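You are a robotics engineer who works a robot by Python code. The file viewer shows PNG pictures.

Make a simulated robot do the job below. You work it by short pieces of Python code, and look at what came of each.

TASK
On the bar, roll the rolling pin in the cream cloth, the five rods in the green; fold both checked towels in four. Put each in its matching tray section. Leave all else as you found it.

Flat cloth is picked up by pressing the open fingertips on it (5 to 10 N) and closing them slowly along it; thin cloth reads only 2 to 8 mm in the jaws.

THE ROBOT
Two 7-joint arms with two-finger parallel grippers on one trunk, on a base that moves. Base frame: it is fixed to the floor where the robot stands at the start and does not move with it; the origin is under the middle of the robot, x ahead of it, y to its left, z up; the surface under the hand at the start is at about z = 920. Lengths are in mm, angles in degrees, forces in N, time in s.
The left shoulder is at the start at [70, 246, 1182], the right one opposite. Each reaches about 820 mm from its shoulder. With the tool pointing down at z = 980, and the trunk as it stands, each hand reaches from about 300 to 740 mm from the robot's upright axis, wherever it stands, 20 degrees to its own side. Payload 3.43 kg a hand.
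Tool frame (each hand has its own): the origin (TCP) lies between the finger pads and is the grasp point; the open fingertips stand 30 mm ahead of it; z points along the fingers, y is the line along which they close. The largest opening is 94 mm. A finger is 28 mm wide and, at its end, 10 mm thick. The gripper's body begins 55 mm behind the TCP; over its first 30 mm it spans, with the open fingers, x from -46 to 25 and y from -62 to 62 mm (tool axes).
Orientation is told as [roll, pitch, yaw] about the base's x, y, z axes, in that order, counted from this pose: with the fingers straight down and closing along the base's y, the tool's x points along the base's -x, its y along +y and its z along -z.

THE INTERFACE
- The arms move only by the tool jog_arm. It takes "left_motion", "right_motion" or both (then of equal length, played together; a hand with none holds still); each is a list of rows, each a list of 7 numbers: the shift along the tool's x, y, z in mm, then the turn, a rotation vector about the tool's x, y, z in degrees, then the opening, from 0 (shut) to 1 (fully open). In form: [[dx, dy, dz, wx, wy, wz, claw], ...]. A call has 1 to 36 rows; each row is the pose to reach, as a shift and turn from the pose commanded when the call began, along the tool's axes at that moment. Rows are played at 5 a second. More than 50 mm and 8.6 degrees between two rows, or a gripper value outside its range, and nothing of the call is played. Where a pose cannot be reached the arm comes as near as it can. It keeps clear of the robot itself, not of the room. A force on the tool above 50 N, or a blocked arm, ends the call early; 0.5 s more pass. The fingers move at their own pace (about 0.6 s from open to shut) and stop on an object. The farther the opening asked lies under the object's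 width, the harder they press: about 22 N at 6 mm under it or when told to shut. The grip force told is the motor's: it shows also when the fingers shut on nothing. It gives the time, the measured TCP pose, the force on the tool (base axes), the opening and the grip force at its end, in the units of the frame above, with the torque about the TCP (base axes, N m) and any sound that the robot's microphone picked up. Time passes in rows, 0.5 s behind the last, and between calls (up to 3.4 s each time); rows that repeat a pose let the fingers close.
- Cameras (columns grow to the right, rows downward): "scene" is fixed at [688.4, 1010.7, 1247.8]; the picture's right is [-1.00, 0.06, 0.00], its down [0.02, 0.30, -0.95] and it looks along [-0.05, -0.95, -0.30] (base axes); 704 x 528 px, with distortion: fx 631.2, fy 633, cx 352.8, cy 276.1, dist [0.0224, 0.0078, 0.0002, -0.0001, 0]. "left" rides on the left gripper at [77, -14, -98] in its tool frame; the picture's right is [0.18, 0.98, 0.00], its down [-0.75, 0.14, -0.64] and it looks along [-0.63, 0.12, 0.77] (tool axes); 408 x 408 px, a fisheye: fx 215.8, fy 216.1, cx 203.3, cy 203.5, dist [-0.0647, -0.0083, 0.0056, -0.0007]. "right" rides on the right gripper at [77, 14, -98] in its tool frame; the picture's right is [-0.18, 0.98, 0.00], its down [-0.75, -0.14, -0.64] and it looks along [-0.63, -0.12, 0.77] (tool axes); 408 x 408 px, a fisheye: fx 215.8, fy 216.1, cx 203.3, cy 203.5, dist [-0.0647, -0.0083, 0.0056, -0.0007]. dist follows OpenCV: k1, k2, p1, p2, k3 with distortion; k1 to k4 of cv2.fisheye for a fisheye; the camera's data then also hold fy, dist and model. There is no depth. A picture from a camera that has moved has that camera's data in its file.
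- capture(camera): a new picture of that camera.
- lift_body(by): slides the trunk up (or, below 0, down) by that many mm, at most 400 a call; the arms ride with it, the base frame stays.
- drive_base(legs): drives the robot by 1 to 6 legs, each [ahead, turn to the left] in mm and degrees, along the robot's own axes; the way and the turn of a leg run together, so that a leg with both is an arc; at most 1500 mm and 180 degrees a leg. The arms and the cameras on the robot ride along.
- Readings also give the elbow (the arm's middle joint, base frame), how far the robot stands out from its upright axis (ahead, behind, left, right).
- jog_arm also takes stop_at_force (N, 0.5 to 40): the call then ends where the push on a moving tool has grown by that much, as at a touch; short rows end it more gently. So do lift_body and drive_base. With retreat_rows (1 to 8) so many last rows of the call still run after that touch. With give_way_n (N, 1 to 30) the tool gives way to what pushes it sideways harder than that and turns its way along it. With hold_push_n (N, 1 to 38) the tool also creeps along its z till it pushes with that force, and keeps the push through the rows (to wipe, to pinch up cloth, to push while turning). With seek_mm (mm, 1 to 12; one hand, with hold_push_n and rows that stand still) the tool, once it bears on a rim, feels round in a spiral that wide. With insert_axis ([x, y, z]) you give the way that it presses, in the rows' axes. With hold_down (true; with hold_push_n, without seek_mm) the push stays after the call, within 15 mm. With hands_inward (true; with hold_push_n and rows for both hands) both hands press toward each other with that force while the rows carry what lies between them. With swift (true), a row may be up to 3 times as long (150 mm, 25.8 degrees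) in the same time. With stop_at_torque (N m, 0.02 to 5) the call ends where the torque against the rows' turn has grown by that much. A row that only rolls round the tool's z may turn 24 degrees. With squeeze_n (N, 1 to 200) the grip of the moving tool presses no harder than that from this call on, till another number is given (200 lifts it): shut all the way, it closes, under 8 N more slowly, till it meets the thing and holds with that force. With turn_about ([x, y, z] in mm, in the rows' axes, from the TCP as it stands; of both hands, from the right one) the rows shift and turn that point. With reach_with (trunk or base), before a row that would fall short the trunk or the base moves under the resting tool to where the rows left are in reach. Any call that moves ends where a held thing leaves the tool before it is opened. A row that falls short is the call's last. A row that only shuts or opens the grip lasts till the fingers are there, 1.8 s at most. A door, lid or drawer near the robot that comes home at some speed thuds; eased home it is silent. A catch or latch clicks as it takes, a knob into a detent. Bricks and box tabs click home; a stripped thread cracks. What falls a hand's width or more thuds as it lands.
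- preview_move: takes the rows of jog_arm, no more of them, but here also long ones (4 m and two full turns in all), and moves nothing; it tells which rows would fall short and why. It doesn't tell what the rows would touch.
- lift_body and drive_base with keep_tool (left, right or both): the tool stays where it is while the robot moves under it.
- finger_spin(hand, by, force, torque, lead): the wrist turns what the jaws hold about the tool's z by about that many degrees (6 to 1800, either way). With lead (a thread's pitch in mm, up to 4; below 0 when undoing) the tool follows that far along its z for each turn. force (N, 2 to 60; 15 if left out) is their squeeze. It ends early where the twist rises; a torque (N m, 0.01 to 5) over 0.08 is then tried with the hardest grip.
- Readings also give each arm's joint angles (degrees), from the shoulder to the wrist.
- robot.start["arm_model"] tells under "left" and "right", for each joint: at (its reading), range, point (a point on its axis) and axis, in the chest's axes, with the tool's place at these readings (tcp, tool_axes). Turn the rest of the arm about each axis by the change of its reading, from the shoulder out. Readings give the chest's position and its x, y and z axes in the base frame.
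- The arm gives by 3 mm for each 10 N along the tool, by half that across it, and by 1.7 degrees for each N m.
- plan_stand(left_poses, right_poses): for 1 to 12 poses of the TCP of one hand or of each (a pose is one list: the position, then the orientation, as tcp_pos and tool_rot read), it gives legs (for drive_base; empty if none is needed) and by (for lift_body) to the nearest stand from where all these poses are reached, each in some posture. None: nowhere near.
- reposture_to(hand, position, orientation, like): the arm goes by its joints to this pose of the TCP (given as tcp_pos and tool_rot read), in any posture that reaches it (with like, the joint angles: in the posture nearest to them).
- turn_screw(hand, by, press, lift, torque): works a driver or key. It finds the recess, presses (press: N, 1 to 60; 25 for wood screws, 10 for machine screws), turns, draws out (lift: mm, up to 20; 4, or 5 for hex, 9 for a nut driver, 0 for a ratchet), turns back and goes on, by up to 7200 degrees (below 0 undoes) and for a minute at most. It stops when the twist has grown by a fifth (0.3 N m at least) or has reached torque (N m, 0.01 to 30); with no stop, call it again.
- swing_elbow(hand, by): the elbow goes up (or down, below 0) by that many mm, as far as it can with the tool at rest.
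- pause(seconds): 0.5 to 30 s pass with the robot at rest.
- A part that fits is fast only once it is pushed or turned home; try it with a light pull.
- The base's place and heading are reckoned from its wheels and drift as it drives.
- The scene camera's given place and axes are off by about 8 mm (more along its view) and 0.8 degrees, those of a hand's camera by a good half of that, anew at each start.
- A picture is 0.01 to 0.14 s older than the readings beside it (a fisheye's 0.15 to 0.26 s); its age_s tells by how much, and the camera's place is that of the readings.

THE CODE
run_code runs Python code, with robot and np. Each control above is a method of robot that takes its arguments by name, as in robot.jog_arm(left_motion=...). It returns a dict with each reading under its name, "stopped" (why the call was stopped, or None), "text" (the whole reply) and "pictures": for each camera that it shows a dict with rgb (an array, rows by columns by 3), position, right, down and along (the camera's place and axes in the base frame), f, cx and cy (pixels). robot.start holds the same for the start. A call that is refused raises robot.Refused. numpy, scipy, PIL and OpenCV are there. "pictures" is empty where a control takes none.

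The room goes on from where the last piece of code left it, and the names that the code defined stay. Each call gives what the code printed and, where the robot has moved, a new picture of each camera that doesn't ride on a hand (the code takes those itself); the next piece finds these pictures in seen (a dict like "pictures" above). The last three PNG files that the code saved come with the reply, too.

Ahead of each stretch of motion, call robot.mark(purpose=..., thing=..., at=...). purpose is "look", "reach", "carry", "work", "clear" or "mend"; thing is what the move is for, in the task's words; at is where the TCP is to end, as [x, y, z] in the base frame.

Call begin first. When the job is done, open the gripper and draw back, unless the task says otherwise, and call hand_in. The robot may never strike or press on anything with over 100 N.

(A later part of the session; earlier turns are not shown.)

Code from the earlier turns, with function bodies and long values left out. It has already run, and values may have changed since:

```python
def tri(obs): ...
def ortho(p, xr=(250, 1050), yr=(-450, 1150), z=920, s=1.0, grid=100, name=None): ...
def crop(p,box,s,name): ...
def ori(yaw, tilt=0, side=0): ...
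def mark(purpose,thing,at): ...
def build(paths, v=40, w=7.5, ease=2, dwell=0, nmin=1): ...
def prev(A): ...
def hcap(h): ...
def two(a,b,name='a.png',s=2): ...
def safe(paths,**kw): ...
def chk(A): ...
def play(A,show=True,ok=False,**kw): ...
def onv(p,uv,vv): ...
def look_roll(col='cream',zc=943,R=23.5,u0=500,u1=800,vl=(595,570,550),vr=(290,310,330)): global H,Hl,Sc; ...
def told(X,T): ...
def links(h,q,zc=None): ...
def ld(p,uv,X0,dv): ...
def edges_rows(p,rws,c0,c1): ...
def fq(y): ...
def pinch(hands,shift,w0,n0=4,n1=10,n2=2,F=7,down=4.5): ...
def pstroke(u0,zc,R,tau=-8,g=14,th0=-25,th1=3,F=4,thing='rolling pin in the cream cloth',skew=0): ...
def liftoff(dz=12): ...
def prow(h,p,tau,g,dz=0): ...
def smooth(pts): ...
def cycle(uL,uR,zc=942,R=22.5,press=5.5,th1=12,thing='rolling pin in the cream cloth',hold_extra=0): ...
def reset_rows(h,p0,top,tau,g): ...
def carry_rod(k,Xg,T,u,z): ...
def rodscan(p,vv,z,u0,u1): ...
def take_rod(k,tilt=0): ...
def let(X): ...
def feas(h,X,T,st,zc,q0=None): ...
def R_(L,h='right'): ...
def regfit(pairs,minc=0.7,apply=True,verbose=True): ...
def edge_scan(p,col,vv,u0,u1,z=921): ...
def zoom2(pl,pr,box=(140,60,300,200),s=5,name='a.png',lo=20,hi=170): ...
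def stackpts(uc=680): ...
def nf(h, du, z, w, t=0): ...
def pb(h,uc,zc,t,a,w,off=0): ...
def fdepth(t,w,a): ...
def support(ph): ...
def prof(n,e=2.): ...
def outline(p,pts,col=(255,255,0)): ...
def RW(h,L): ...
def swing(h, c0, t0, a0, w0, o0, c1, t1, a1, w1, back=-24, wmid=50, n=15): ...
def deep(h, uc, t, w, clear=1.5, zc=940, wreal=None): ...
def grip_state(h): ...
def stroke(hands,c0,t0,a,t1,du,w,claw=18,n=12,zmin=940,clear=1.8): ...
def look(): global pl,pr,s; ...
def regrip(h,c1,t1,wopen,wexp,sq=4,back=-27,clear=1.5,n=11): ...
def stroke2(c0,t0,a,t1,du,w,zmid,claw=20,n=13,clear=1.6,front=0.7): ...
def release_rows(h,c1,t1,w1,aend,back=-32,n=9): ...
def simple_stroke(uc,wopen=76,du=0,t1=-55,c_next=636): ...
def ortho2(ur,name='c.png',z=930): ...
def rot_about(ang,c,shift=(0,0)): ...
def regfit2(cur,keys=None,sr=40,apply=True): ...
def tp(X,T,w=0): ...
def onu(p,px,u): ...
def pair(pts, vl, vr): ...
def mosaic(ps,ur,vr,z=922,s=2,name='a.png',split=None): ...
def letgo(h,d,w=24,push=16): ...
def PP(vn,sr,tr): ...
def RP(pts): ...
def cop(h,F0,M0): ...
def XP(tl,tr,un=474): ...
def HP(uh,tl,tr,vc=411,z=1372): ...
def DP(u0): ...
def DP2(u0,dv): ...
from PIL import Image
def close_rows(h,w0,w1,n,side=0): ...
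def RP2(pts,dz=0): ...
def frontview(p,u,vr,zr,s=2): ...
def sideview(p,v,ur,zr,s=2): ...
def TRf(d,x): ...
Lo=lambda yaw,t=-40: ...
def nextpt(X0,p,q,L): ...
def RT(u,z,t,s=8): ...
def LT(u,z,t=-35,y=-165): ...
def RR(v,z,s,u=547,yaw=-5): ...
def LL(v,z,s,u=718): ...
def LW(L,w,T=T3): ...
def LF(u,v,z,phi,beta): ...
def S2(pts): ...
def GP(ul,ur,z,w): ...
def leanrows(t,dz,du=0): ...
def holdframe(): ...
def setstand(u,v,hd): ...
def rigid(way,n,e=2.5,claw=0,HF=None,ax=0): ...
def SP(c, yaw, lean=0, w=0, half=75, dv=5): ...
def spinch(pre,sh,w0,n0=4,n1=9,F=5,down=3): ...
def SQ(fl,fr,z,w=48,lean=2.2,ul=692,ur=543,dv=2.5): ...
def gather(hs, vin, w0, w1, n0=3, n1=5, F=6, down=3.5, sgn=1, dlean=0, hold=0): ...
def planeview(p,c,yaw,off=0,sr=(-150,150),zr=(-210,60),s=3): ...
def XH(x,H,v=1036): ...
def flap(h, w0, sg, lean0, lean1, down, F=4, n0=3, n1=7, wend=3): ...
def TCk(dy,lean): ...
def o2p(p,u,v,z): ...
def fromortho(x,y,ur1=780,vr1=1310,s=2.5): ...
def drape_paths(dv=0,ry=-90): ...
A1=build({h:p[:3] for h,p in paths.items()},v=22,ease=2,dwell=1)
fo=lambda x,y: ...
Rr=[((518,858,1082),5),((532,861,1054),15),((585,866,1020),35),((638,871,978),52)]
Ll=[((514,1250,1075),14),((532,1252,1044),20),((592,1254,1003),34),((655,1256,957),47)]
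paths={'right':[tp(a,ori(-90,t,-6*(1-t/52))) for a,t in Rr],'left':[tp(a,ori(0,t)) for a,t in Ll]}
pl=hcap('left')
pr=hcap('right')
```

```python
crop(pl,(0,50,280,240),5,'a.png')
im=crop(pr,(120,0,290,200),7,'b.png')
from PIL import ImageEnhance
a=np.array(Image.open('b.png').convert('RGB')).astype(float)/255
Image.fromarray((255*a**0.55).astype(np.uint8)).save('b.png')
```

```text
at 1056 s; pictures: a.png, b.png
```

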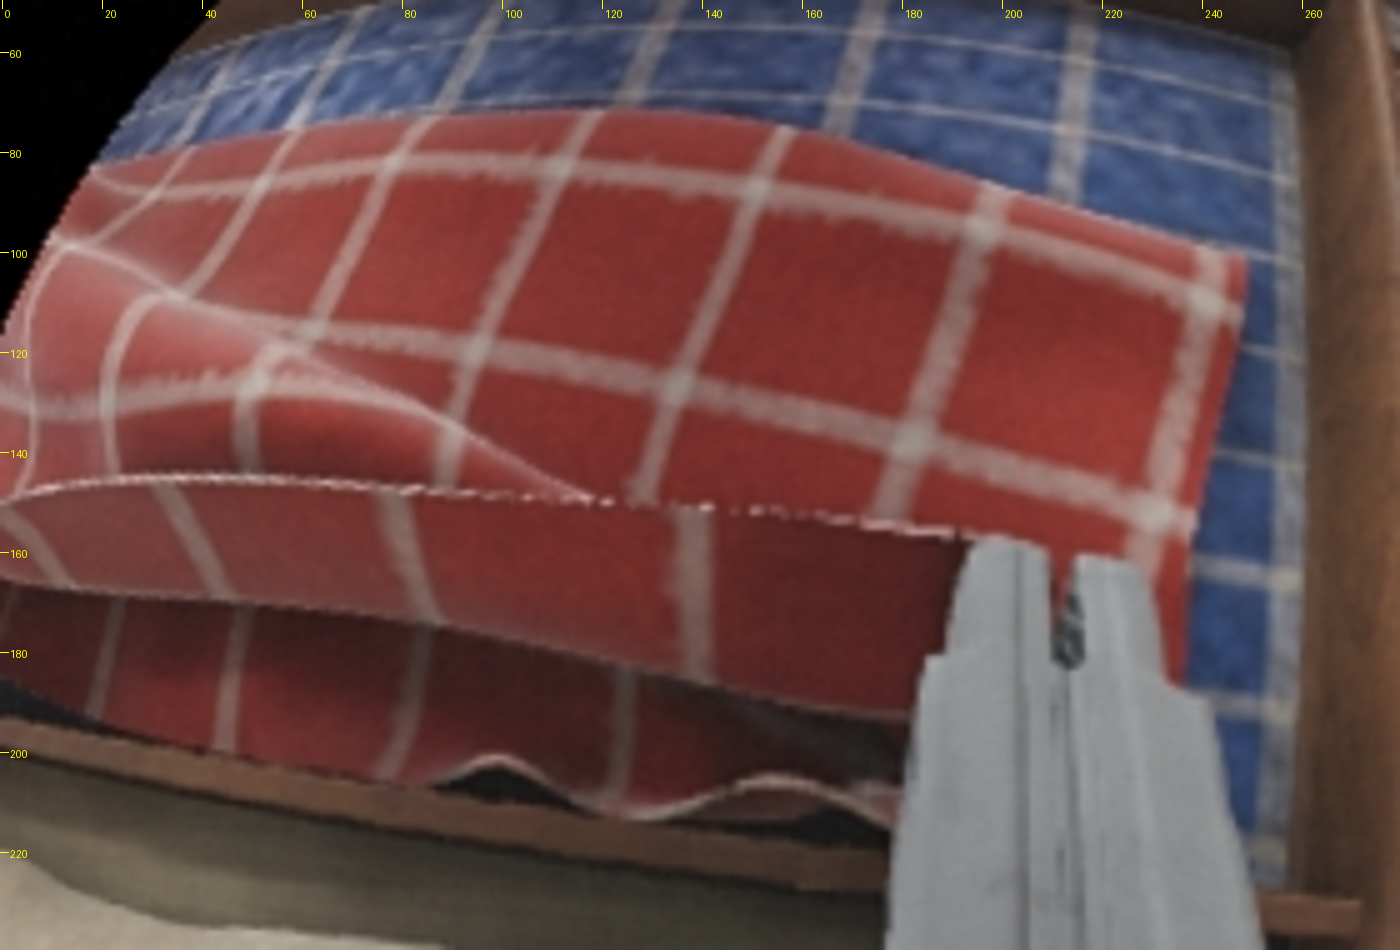

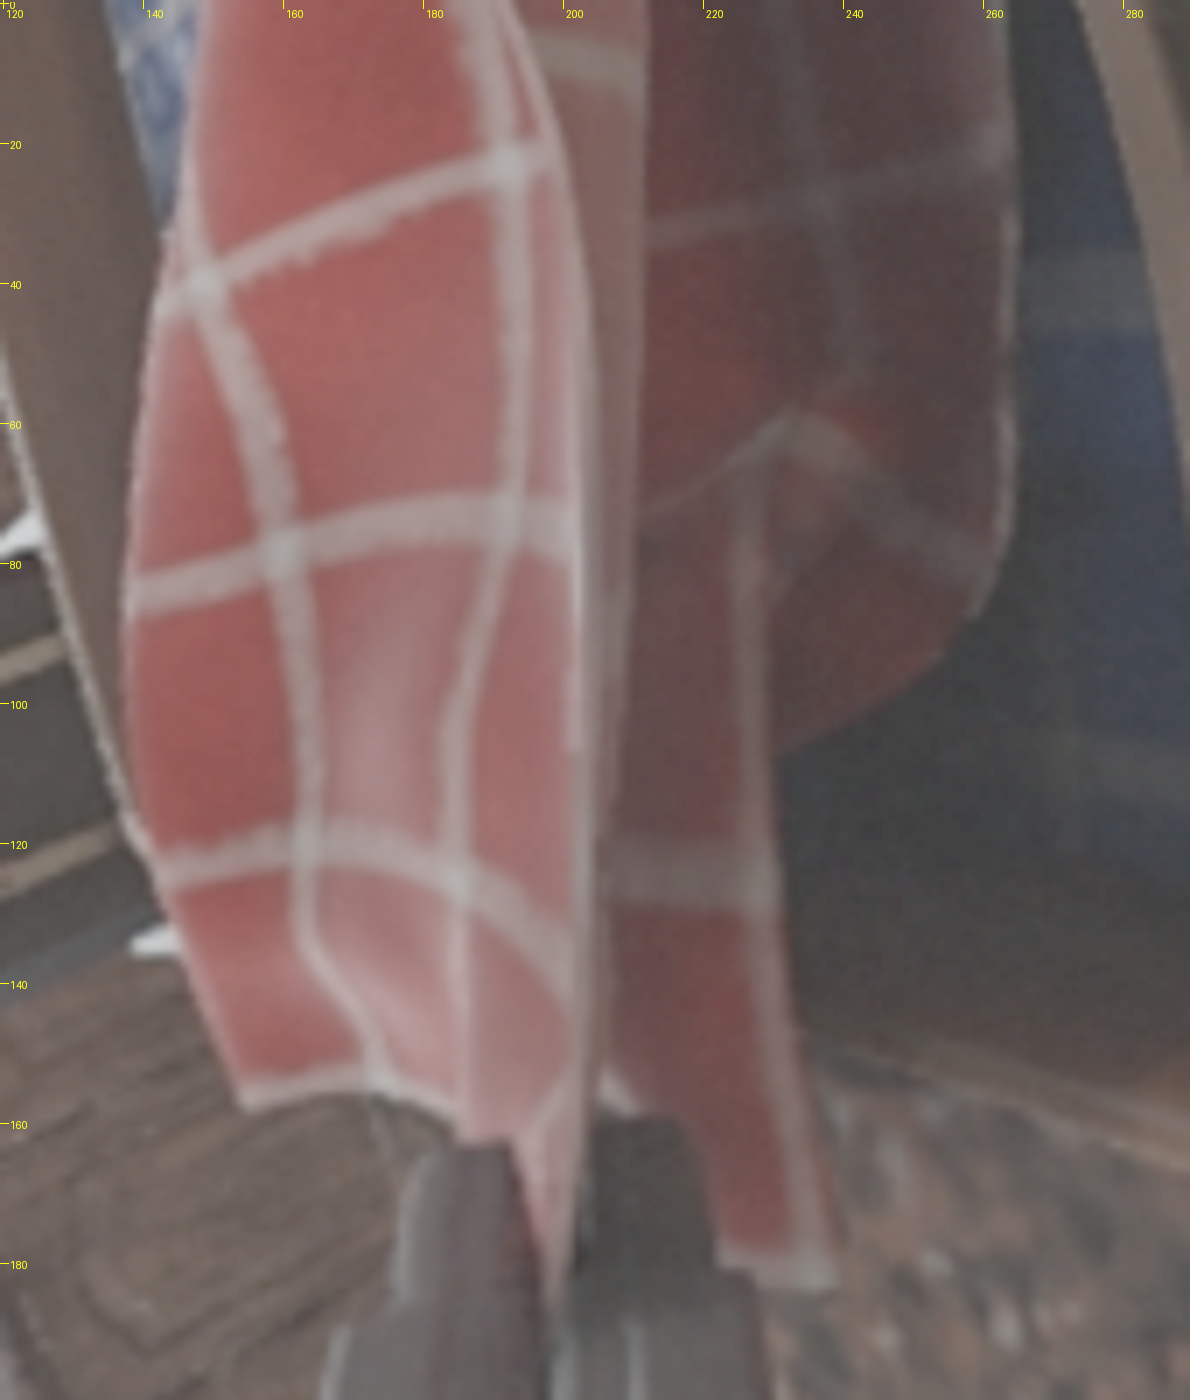

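```python
Rr=[((615,868,1060),25),((650,862,1180),5),((700,858,1293),0)]
Ll=[((615,1252,1050),28),((638,1250,1180),15),((680,1249,1293),12)]
paths={'right':[tp(a,ori(-90,t,-6*(1-t/52))) for a,t in Rr],'left':[tp(a,ori(0,t)) for a,t in Ll]}
mark('mend','red checked towel',paths['right'][-1][0])
r=safe(paths,v=24,w=6,ease=2,dwell=2)
pl=hcap('left'); pr=hcap('right'); two(pl,pr,'a.png')
ortho(pl,(600,800),(800,1330),z=975,s=2.5,grid=50,name='b.png')
```

```text
t 1060.7 stopped: None stand [192.6 866.9   8.1] chest z 1232.2
  left [ 686.4 1248.8 1321.8] z [-0.21 -0.   -0.98] y [-0.01  1.   -0.  ] w 2.4 gf 17.9 F [1.0, -1.9, 0.6] q [ 140   24   37   52   20 -146   63]
  right [ 701.1  861.8 1322.9] z [-0.   -0.11 -0.99] y [ 1. -0. -0.] w 6.0 gf 22.1 F [-0.4, 0.4, -0.9] q [ 156   -5   27   67   27 -114  163]
   ['stops so far: 4, the hardest at 62 N']
at 1061 s; pictures: scene, a.png, b.png
```

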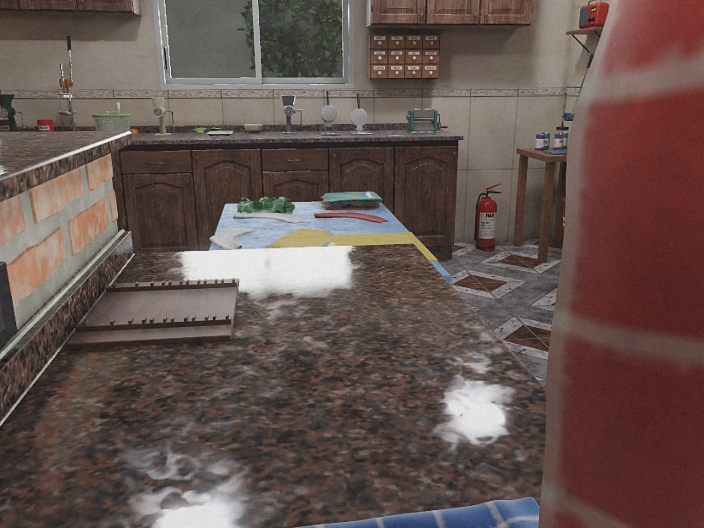

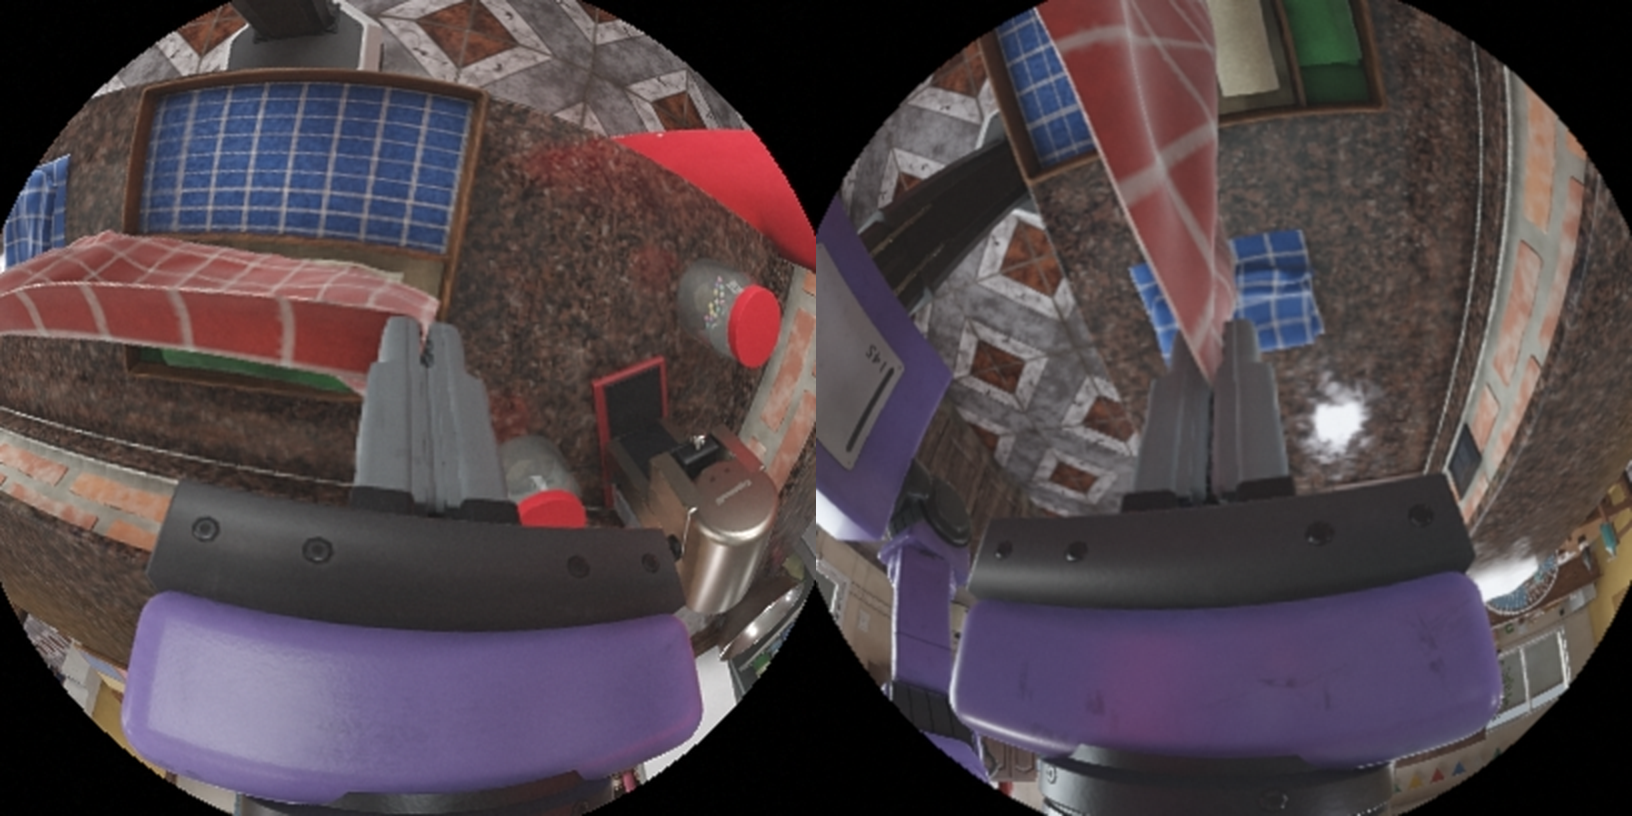

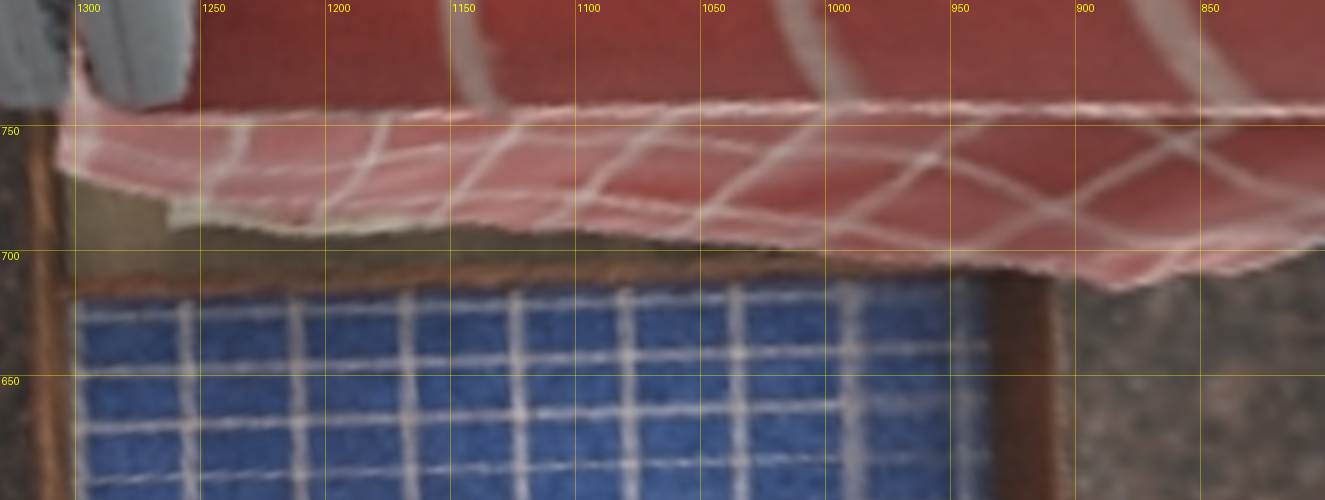

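```python
Rr=[(689,857,1272),(665,856,1244),(622,856,1205),(575,856,1160),(530,856,1110)]
Ll=[(668,1247,1272),(644,1246,1244),(604,1246,1205),(560,1246,1160),(518,1246,1110)]
paths={'right':[tp(a,ori(-90,0,-6)) for a in Rr],'left':[tp(a,ori(0,12)) for a in Ll]}
mark('work','red checked towel',paths['right'][-1][0])
r=safe(paths,v=15,ease=2)
pl=hcap('left'); pr=hcap('right'); two(pl,pr,'a.png')
mosaic([pl,pr],(470,730),(820,1330),z=931,s=2.6,name='c.png')
```

```text
t 1065.0 stopped: None stand [192.6 866.9   8.1] chest z 1232.1
  left [ 524.1 1247.3 1139.4] z [-0.21  0.   -0.98] y [0. 1. 0.] w 2.4 gf 18.2 F [1.4, -1.4, 0.9] q [ 157   67   32  118  -22 -119   70]
  right [ 530.2  859.7 1139.3] z [ 0.   -0.1  -0.99] y [ 1.   -0.    0.01] w 6.0 gf 22.1 F [-0.3, 0.1, 0.3] q [170   2  41 123   3 -66 166]
   ['stops so far: 4, the hardest at 62 N']
at 1065 s; pictures: scene, a.png, c.png
```

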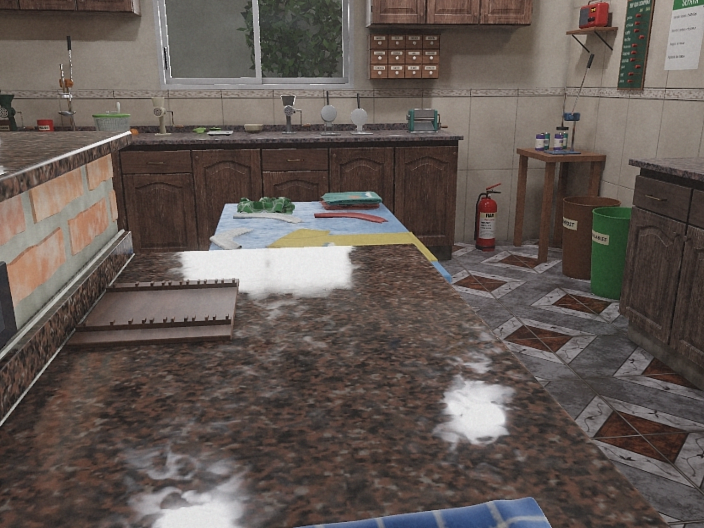

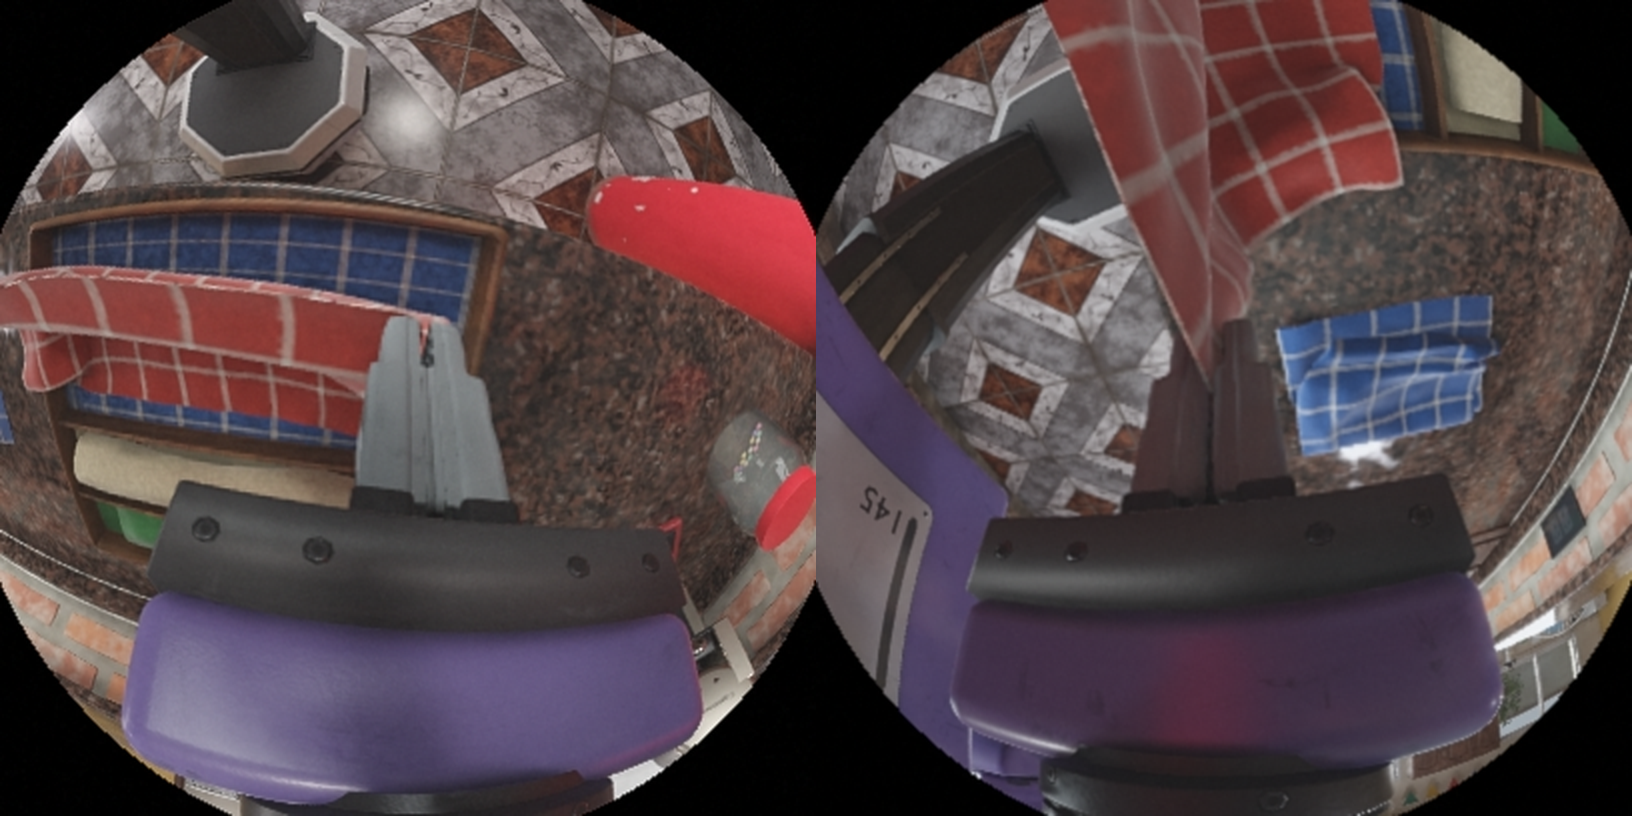

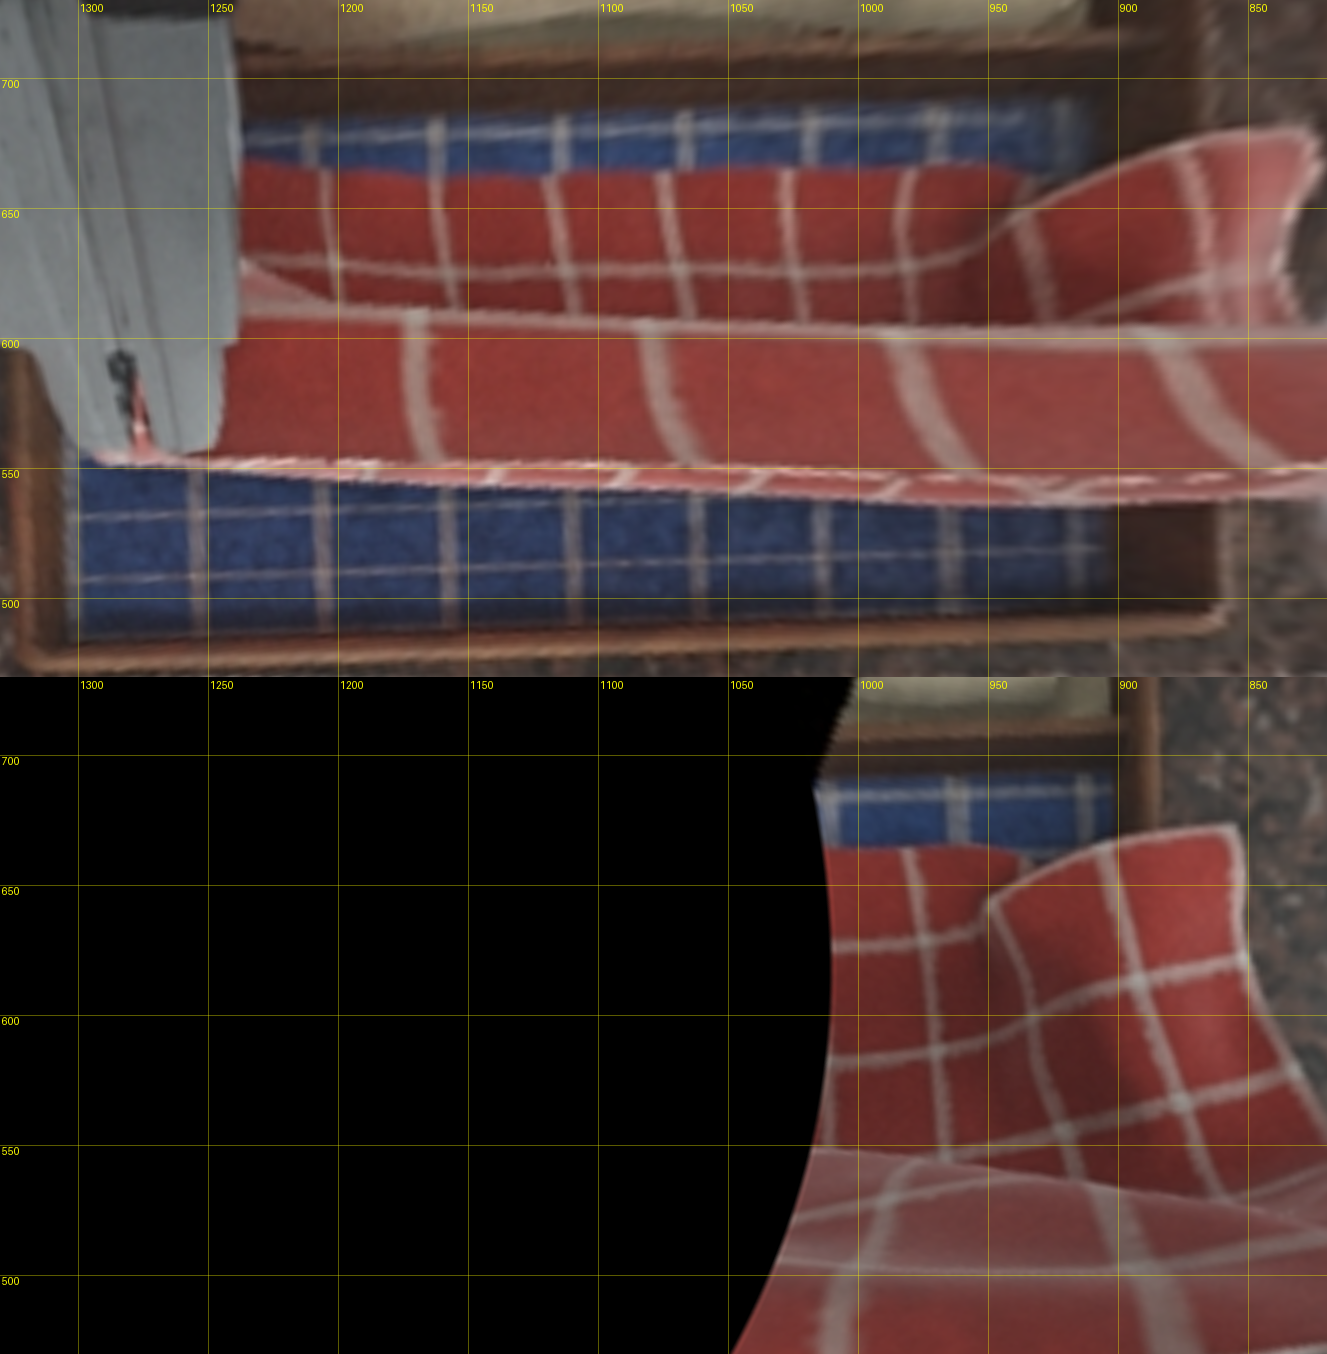

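```python
Rr=[((518,858,1082),4),((538,861,1056),15),((597,866,1014),35),((652,871,978),52)]
Ll=[((503,1247,1076),14),((518,1248,1044),20),((562,1249,1002),34),((610,1251,957),52)]
paths={'right':[tp(a,ori(-90,t,-6*(1-t/52))) for a,t in Rr],'left':[tp(a,ori(0,t)) for a,t in Ll]}
mark('work','red checked towel',paths['right'][-1][0])
r=safe(paths,v=13,w=5,ease=2)
pl=hcap('left'); pr=hcap('right'); two(pl,pr,'a.png')
mosaic([pl,pr],(470,730),(820,1330),z=933,s=2.6,name='c.png')
```

```text
t 1069.5 stopped: None stand [192.6 866.9   8.1] chest z 1232.4
  left [ 633.9 1249.9  976.1] z [-0.79 -0.   -0.62] y [ 0.  1. -0.] w 2.4 gf 17.8 F [3.7, -2.5, 3.3] q [ 100   19   30   50   17 -141   56]
  right [675.5 870.3 995.8] z [-0.79  0.01 -0.62] y [ 0.62  0.01 -0.79] w 6.0 gf 21.9 F [-2.2, 2.7, 1.4] q [ 101   -3   30   48   42 -129  168]
   ['stops so far: 4, the hardest at 62 N']
at 1070 s; pictures: scene, a.png, c.png
```

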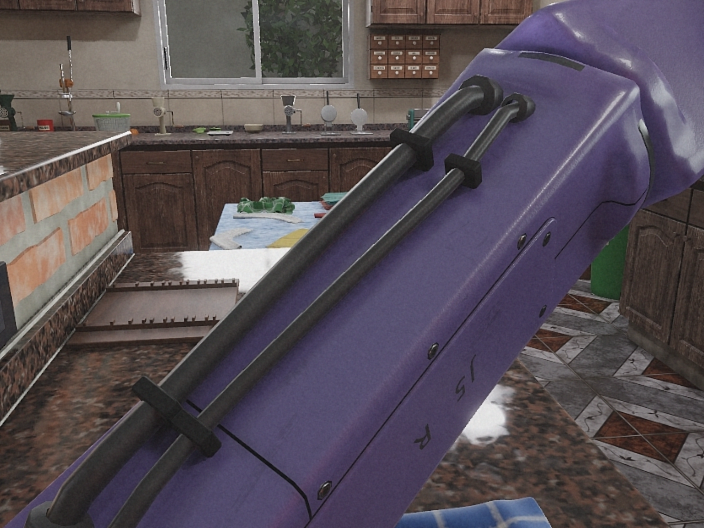

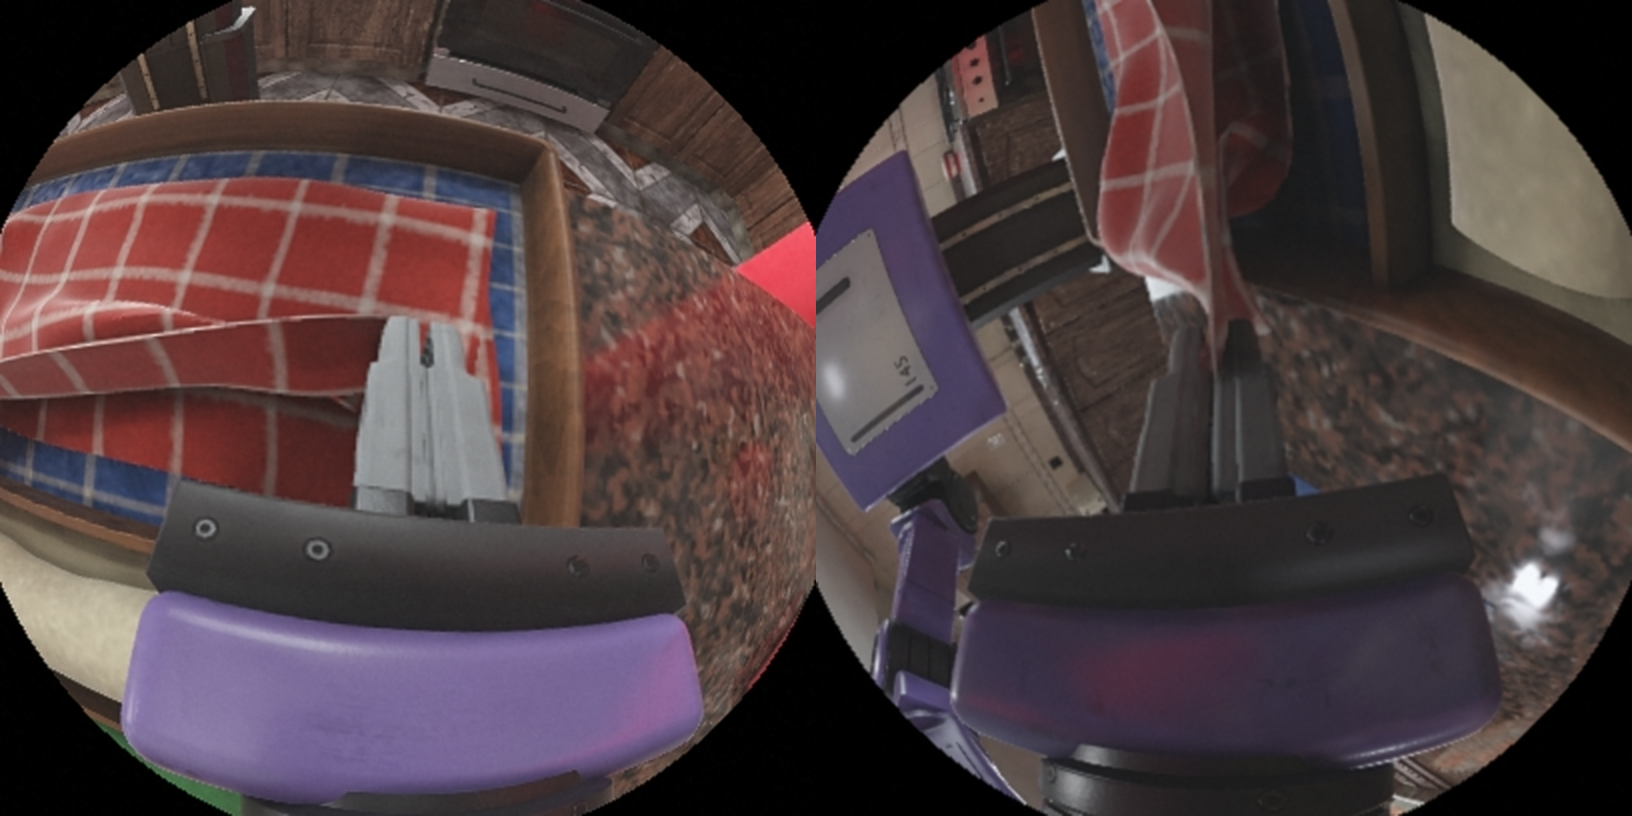

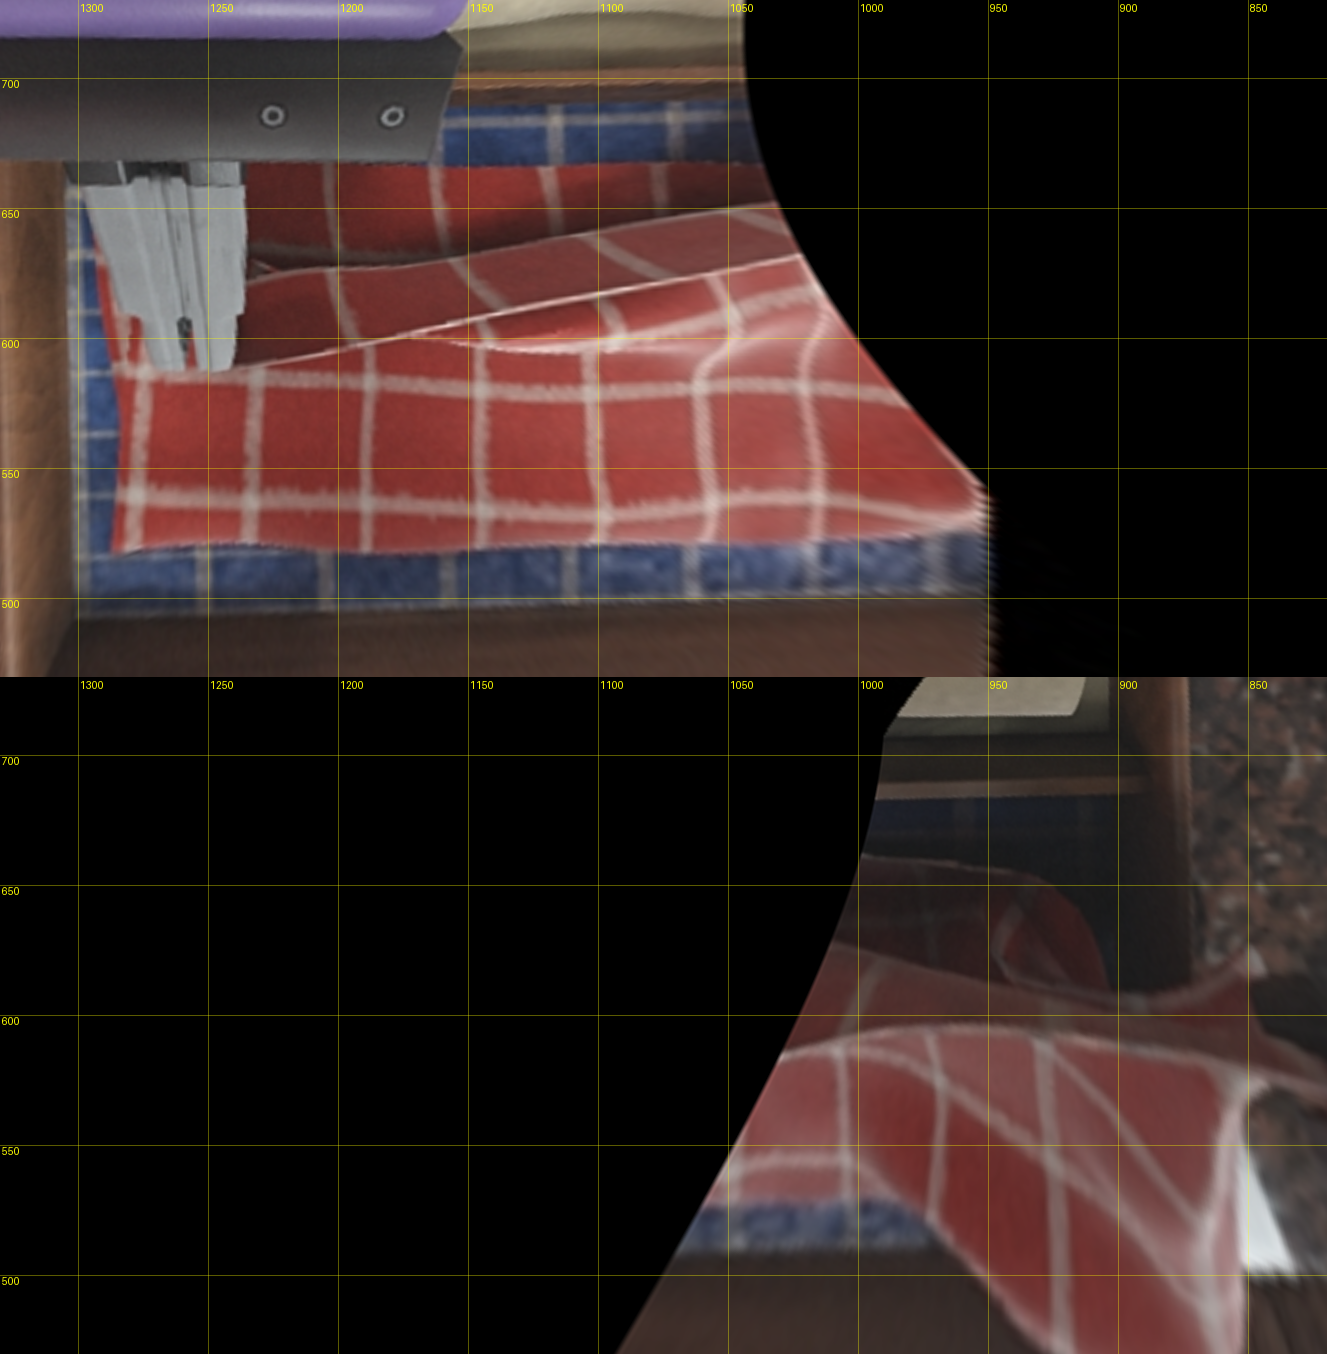

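```python
Rr=[((590,866,1040),30),((530,859,1100),5),((514,859,1082),3),((512,859,1064),4),((535,861,1040),16),((595,866,1005),35),((648,871,976),52)]
Ll=[((556,1249,1030),32),((508,1247,1090),15),((496,1247,1068),14),((493,1247,1048),14),((515,1248,1022),22),((562,1249,988),36),((612,1250,957),52)]
paths={'right':[tp(a,ori(-90,t,-6*(1-t/52))) for a,t in Rr],'left':[tp(a,ori(0,t)) for a,t in Ll]}
mark('mend','red checked towel',paths['right'][-1][0])
A=build(paths,v=[20,18,10,8,12,13,13],w=5.5,ease=2); print(len(A['left']))
if chk(A):
    r=play(A)
    pl=hcap('left'); pr=hcap('right'); two(pl,pr,'a.png')
    mosaic([pl,pr],(470,730),(820,1330),z=933,s=2.6,name='c.png')
```

```text
33
t 1076.6 stopped: None stand [192.6 866.9   8.1] chest z 1231.9
  left [ 636.1 1249.1  975.8] z [-0.79 -0.   -0.62] y [-0.  1.  0.] w 2.4 gf 18.0 F [3.3, -2.3, 4.3] q [ 100   18   29   49   18 -141   56]
  right [671.1 870.9 993.5] z [-0.79  0.   -0.61] y [ 0.61  0.01 -0.79] w 6.0 gf 22.1 F [-1.6, 2.7, 1.2] q [ 102   -4   28   50   43 -128  167]
   ['stops so far: 4, the hardest at 62 N']
at 1077 s; pictures: scene, a.png, c.png
```

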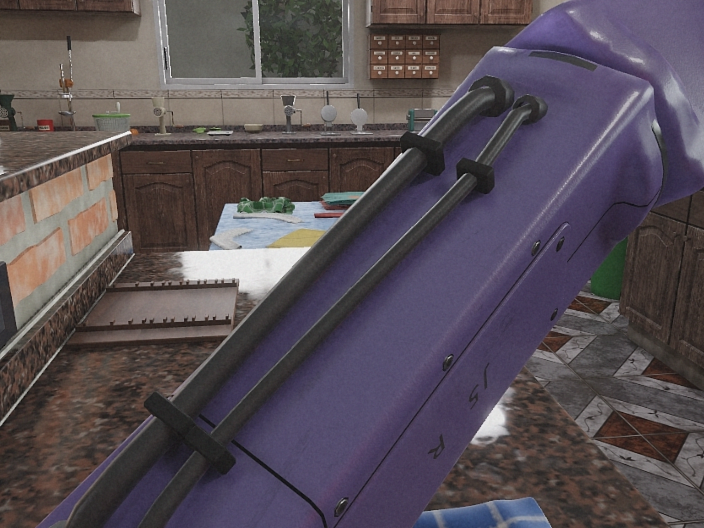

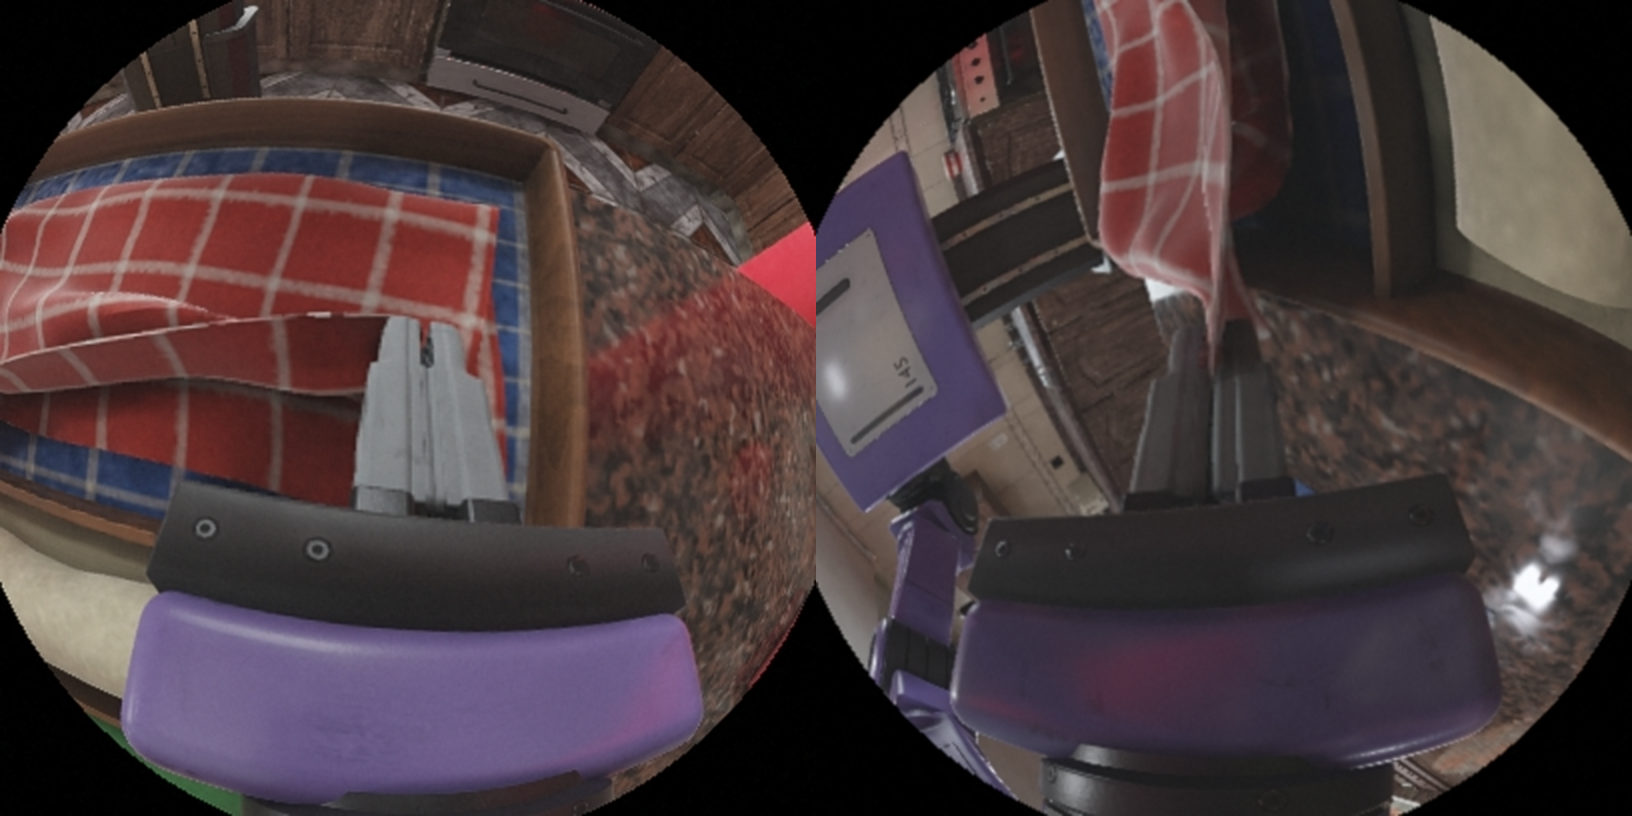

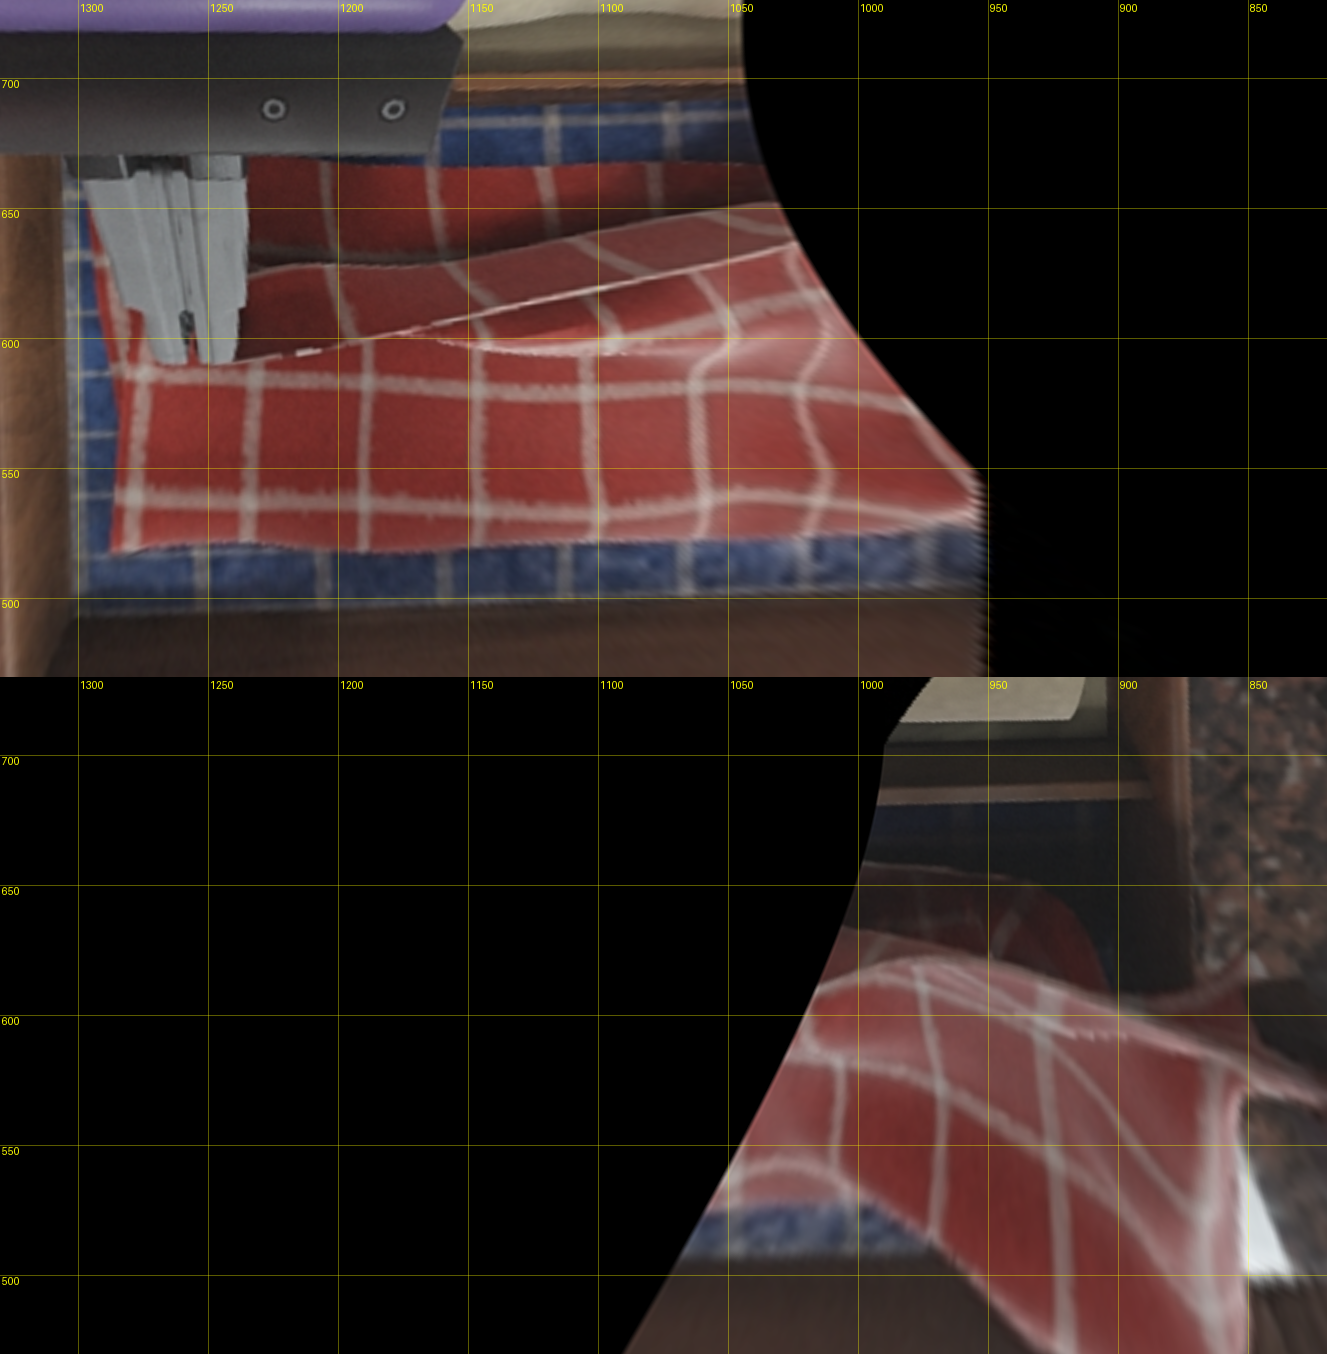

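```python
Rr=[((585,866,1045),32),((515,859,1118),14),((490,859,1088),16),((478,859,1056),20),((515,861,1036),28),((575,866,1008),40),((640,871,978),52)]
Ll=[((552,1249,1035),34),((497,1247,1112),20),((474,1247,1070),22),((462,1247,1030),26),((495,1248,1008),32),((550,1249,982),42),((604,1250,957),52)]
paths={'right':[tp(a,ori(-90,t,-6*(1-t/52))) for a,t in Rr],'left':[tp(a,ori(0,t)) for a,t in Ll]}
mark('mend','red checked towel',paths['right'][-1][0])
A1=build({h:p[:4] for h,p in paths.items()},v=[22,20,14,11],w=5.5,ease=2); print(len(A1['left']))
if chk(A1):
    r=play(A1)
    pl=hcap('left'); pr=hcap('right'); two(pl,pr,'a.png')
    mosaic([pl,pr],(440,730),(820,1330),z=933,s=2.6,name='c.png')
```

```text
20
t 1081.1 stopped: None stand [192.6 866.9   8.1] chest z 1232.3
  left [ 474.5 1247.3 1056.9] z [-0.43 -0.   -0.9 ] y [-0.  1.  0.] w 2.4 gf 18.1 F [2.4, -1.6, 1.5] q [ 148   69   25  122  -26 -117   71]
  right [ 487.4  861.8 1084.4] z [-0.34 -0.07 -0.94] y [ 0.94  0.   -0.34] w 6.0 gf 22.1 F [-0.4, 1.2, 0.5] q [159   0  38 122  16 -67 155]
   ['stops so far: 4, the hardest at 62 N']
at 1081 s; pictures: scene, a.png, c.png
```

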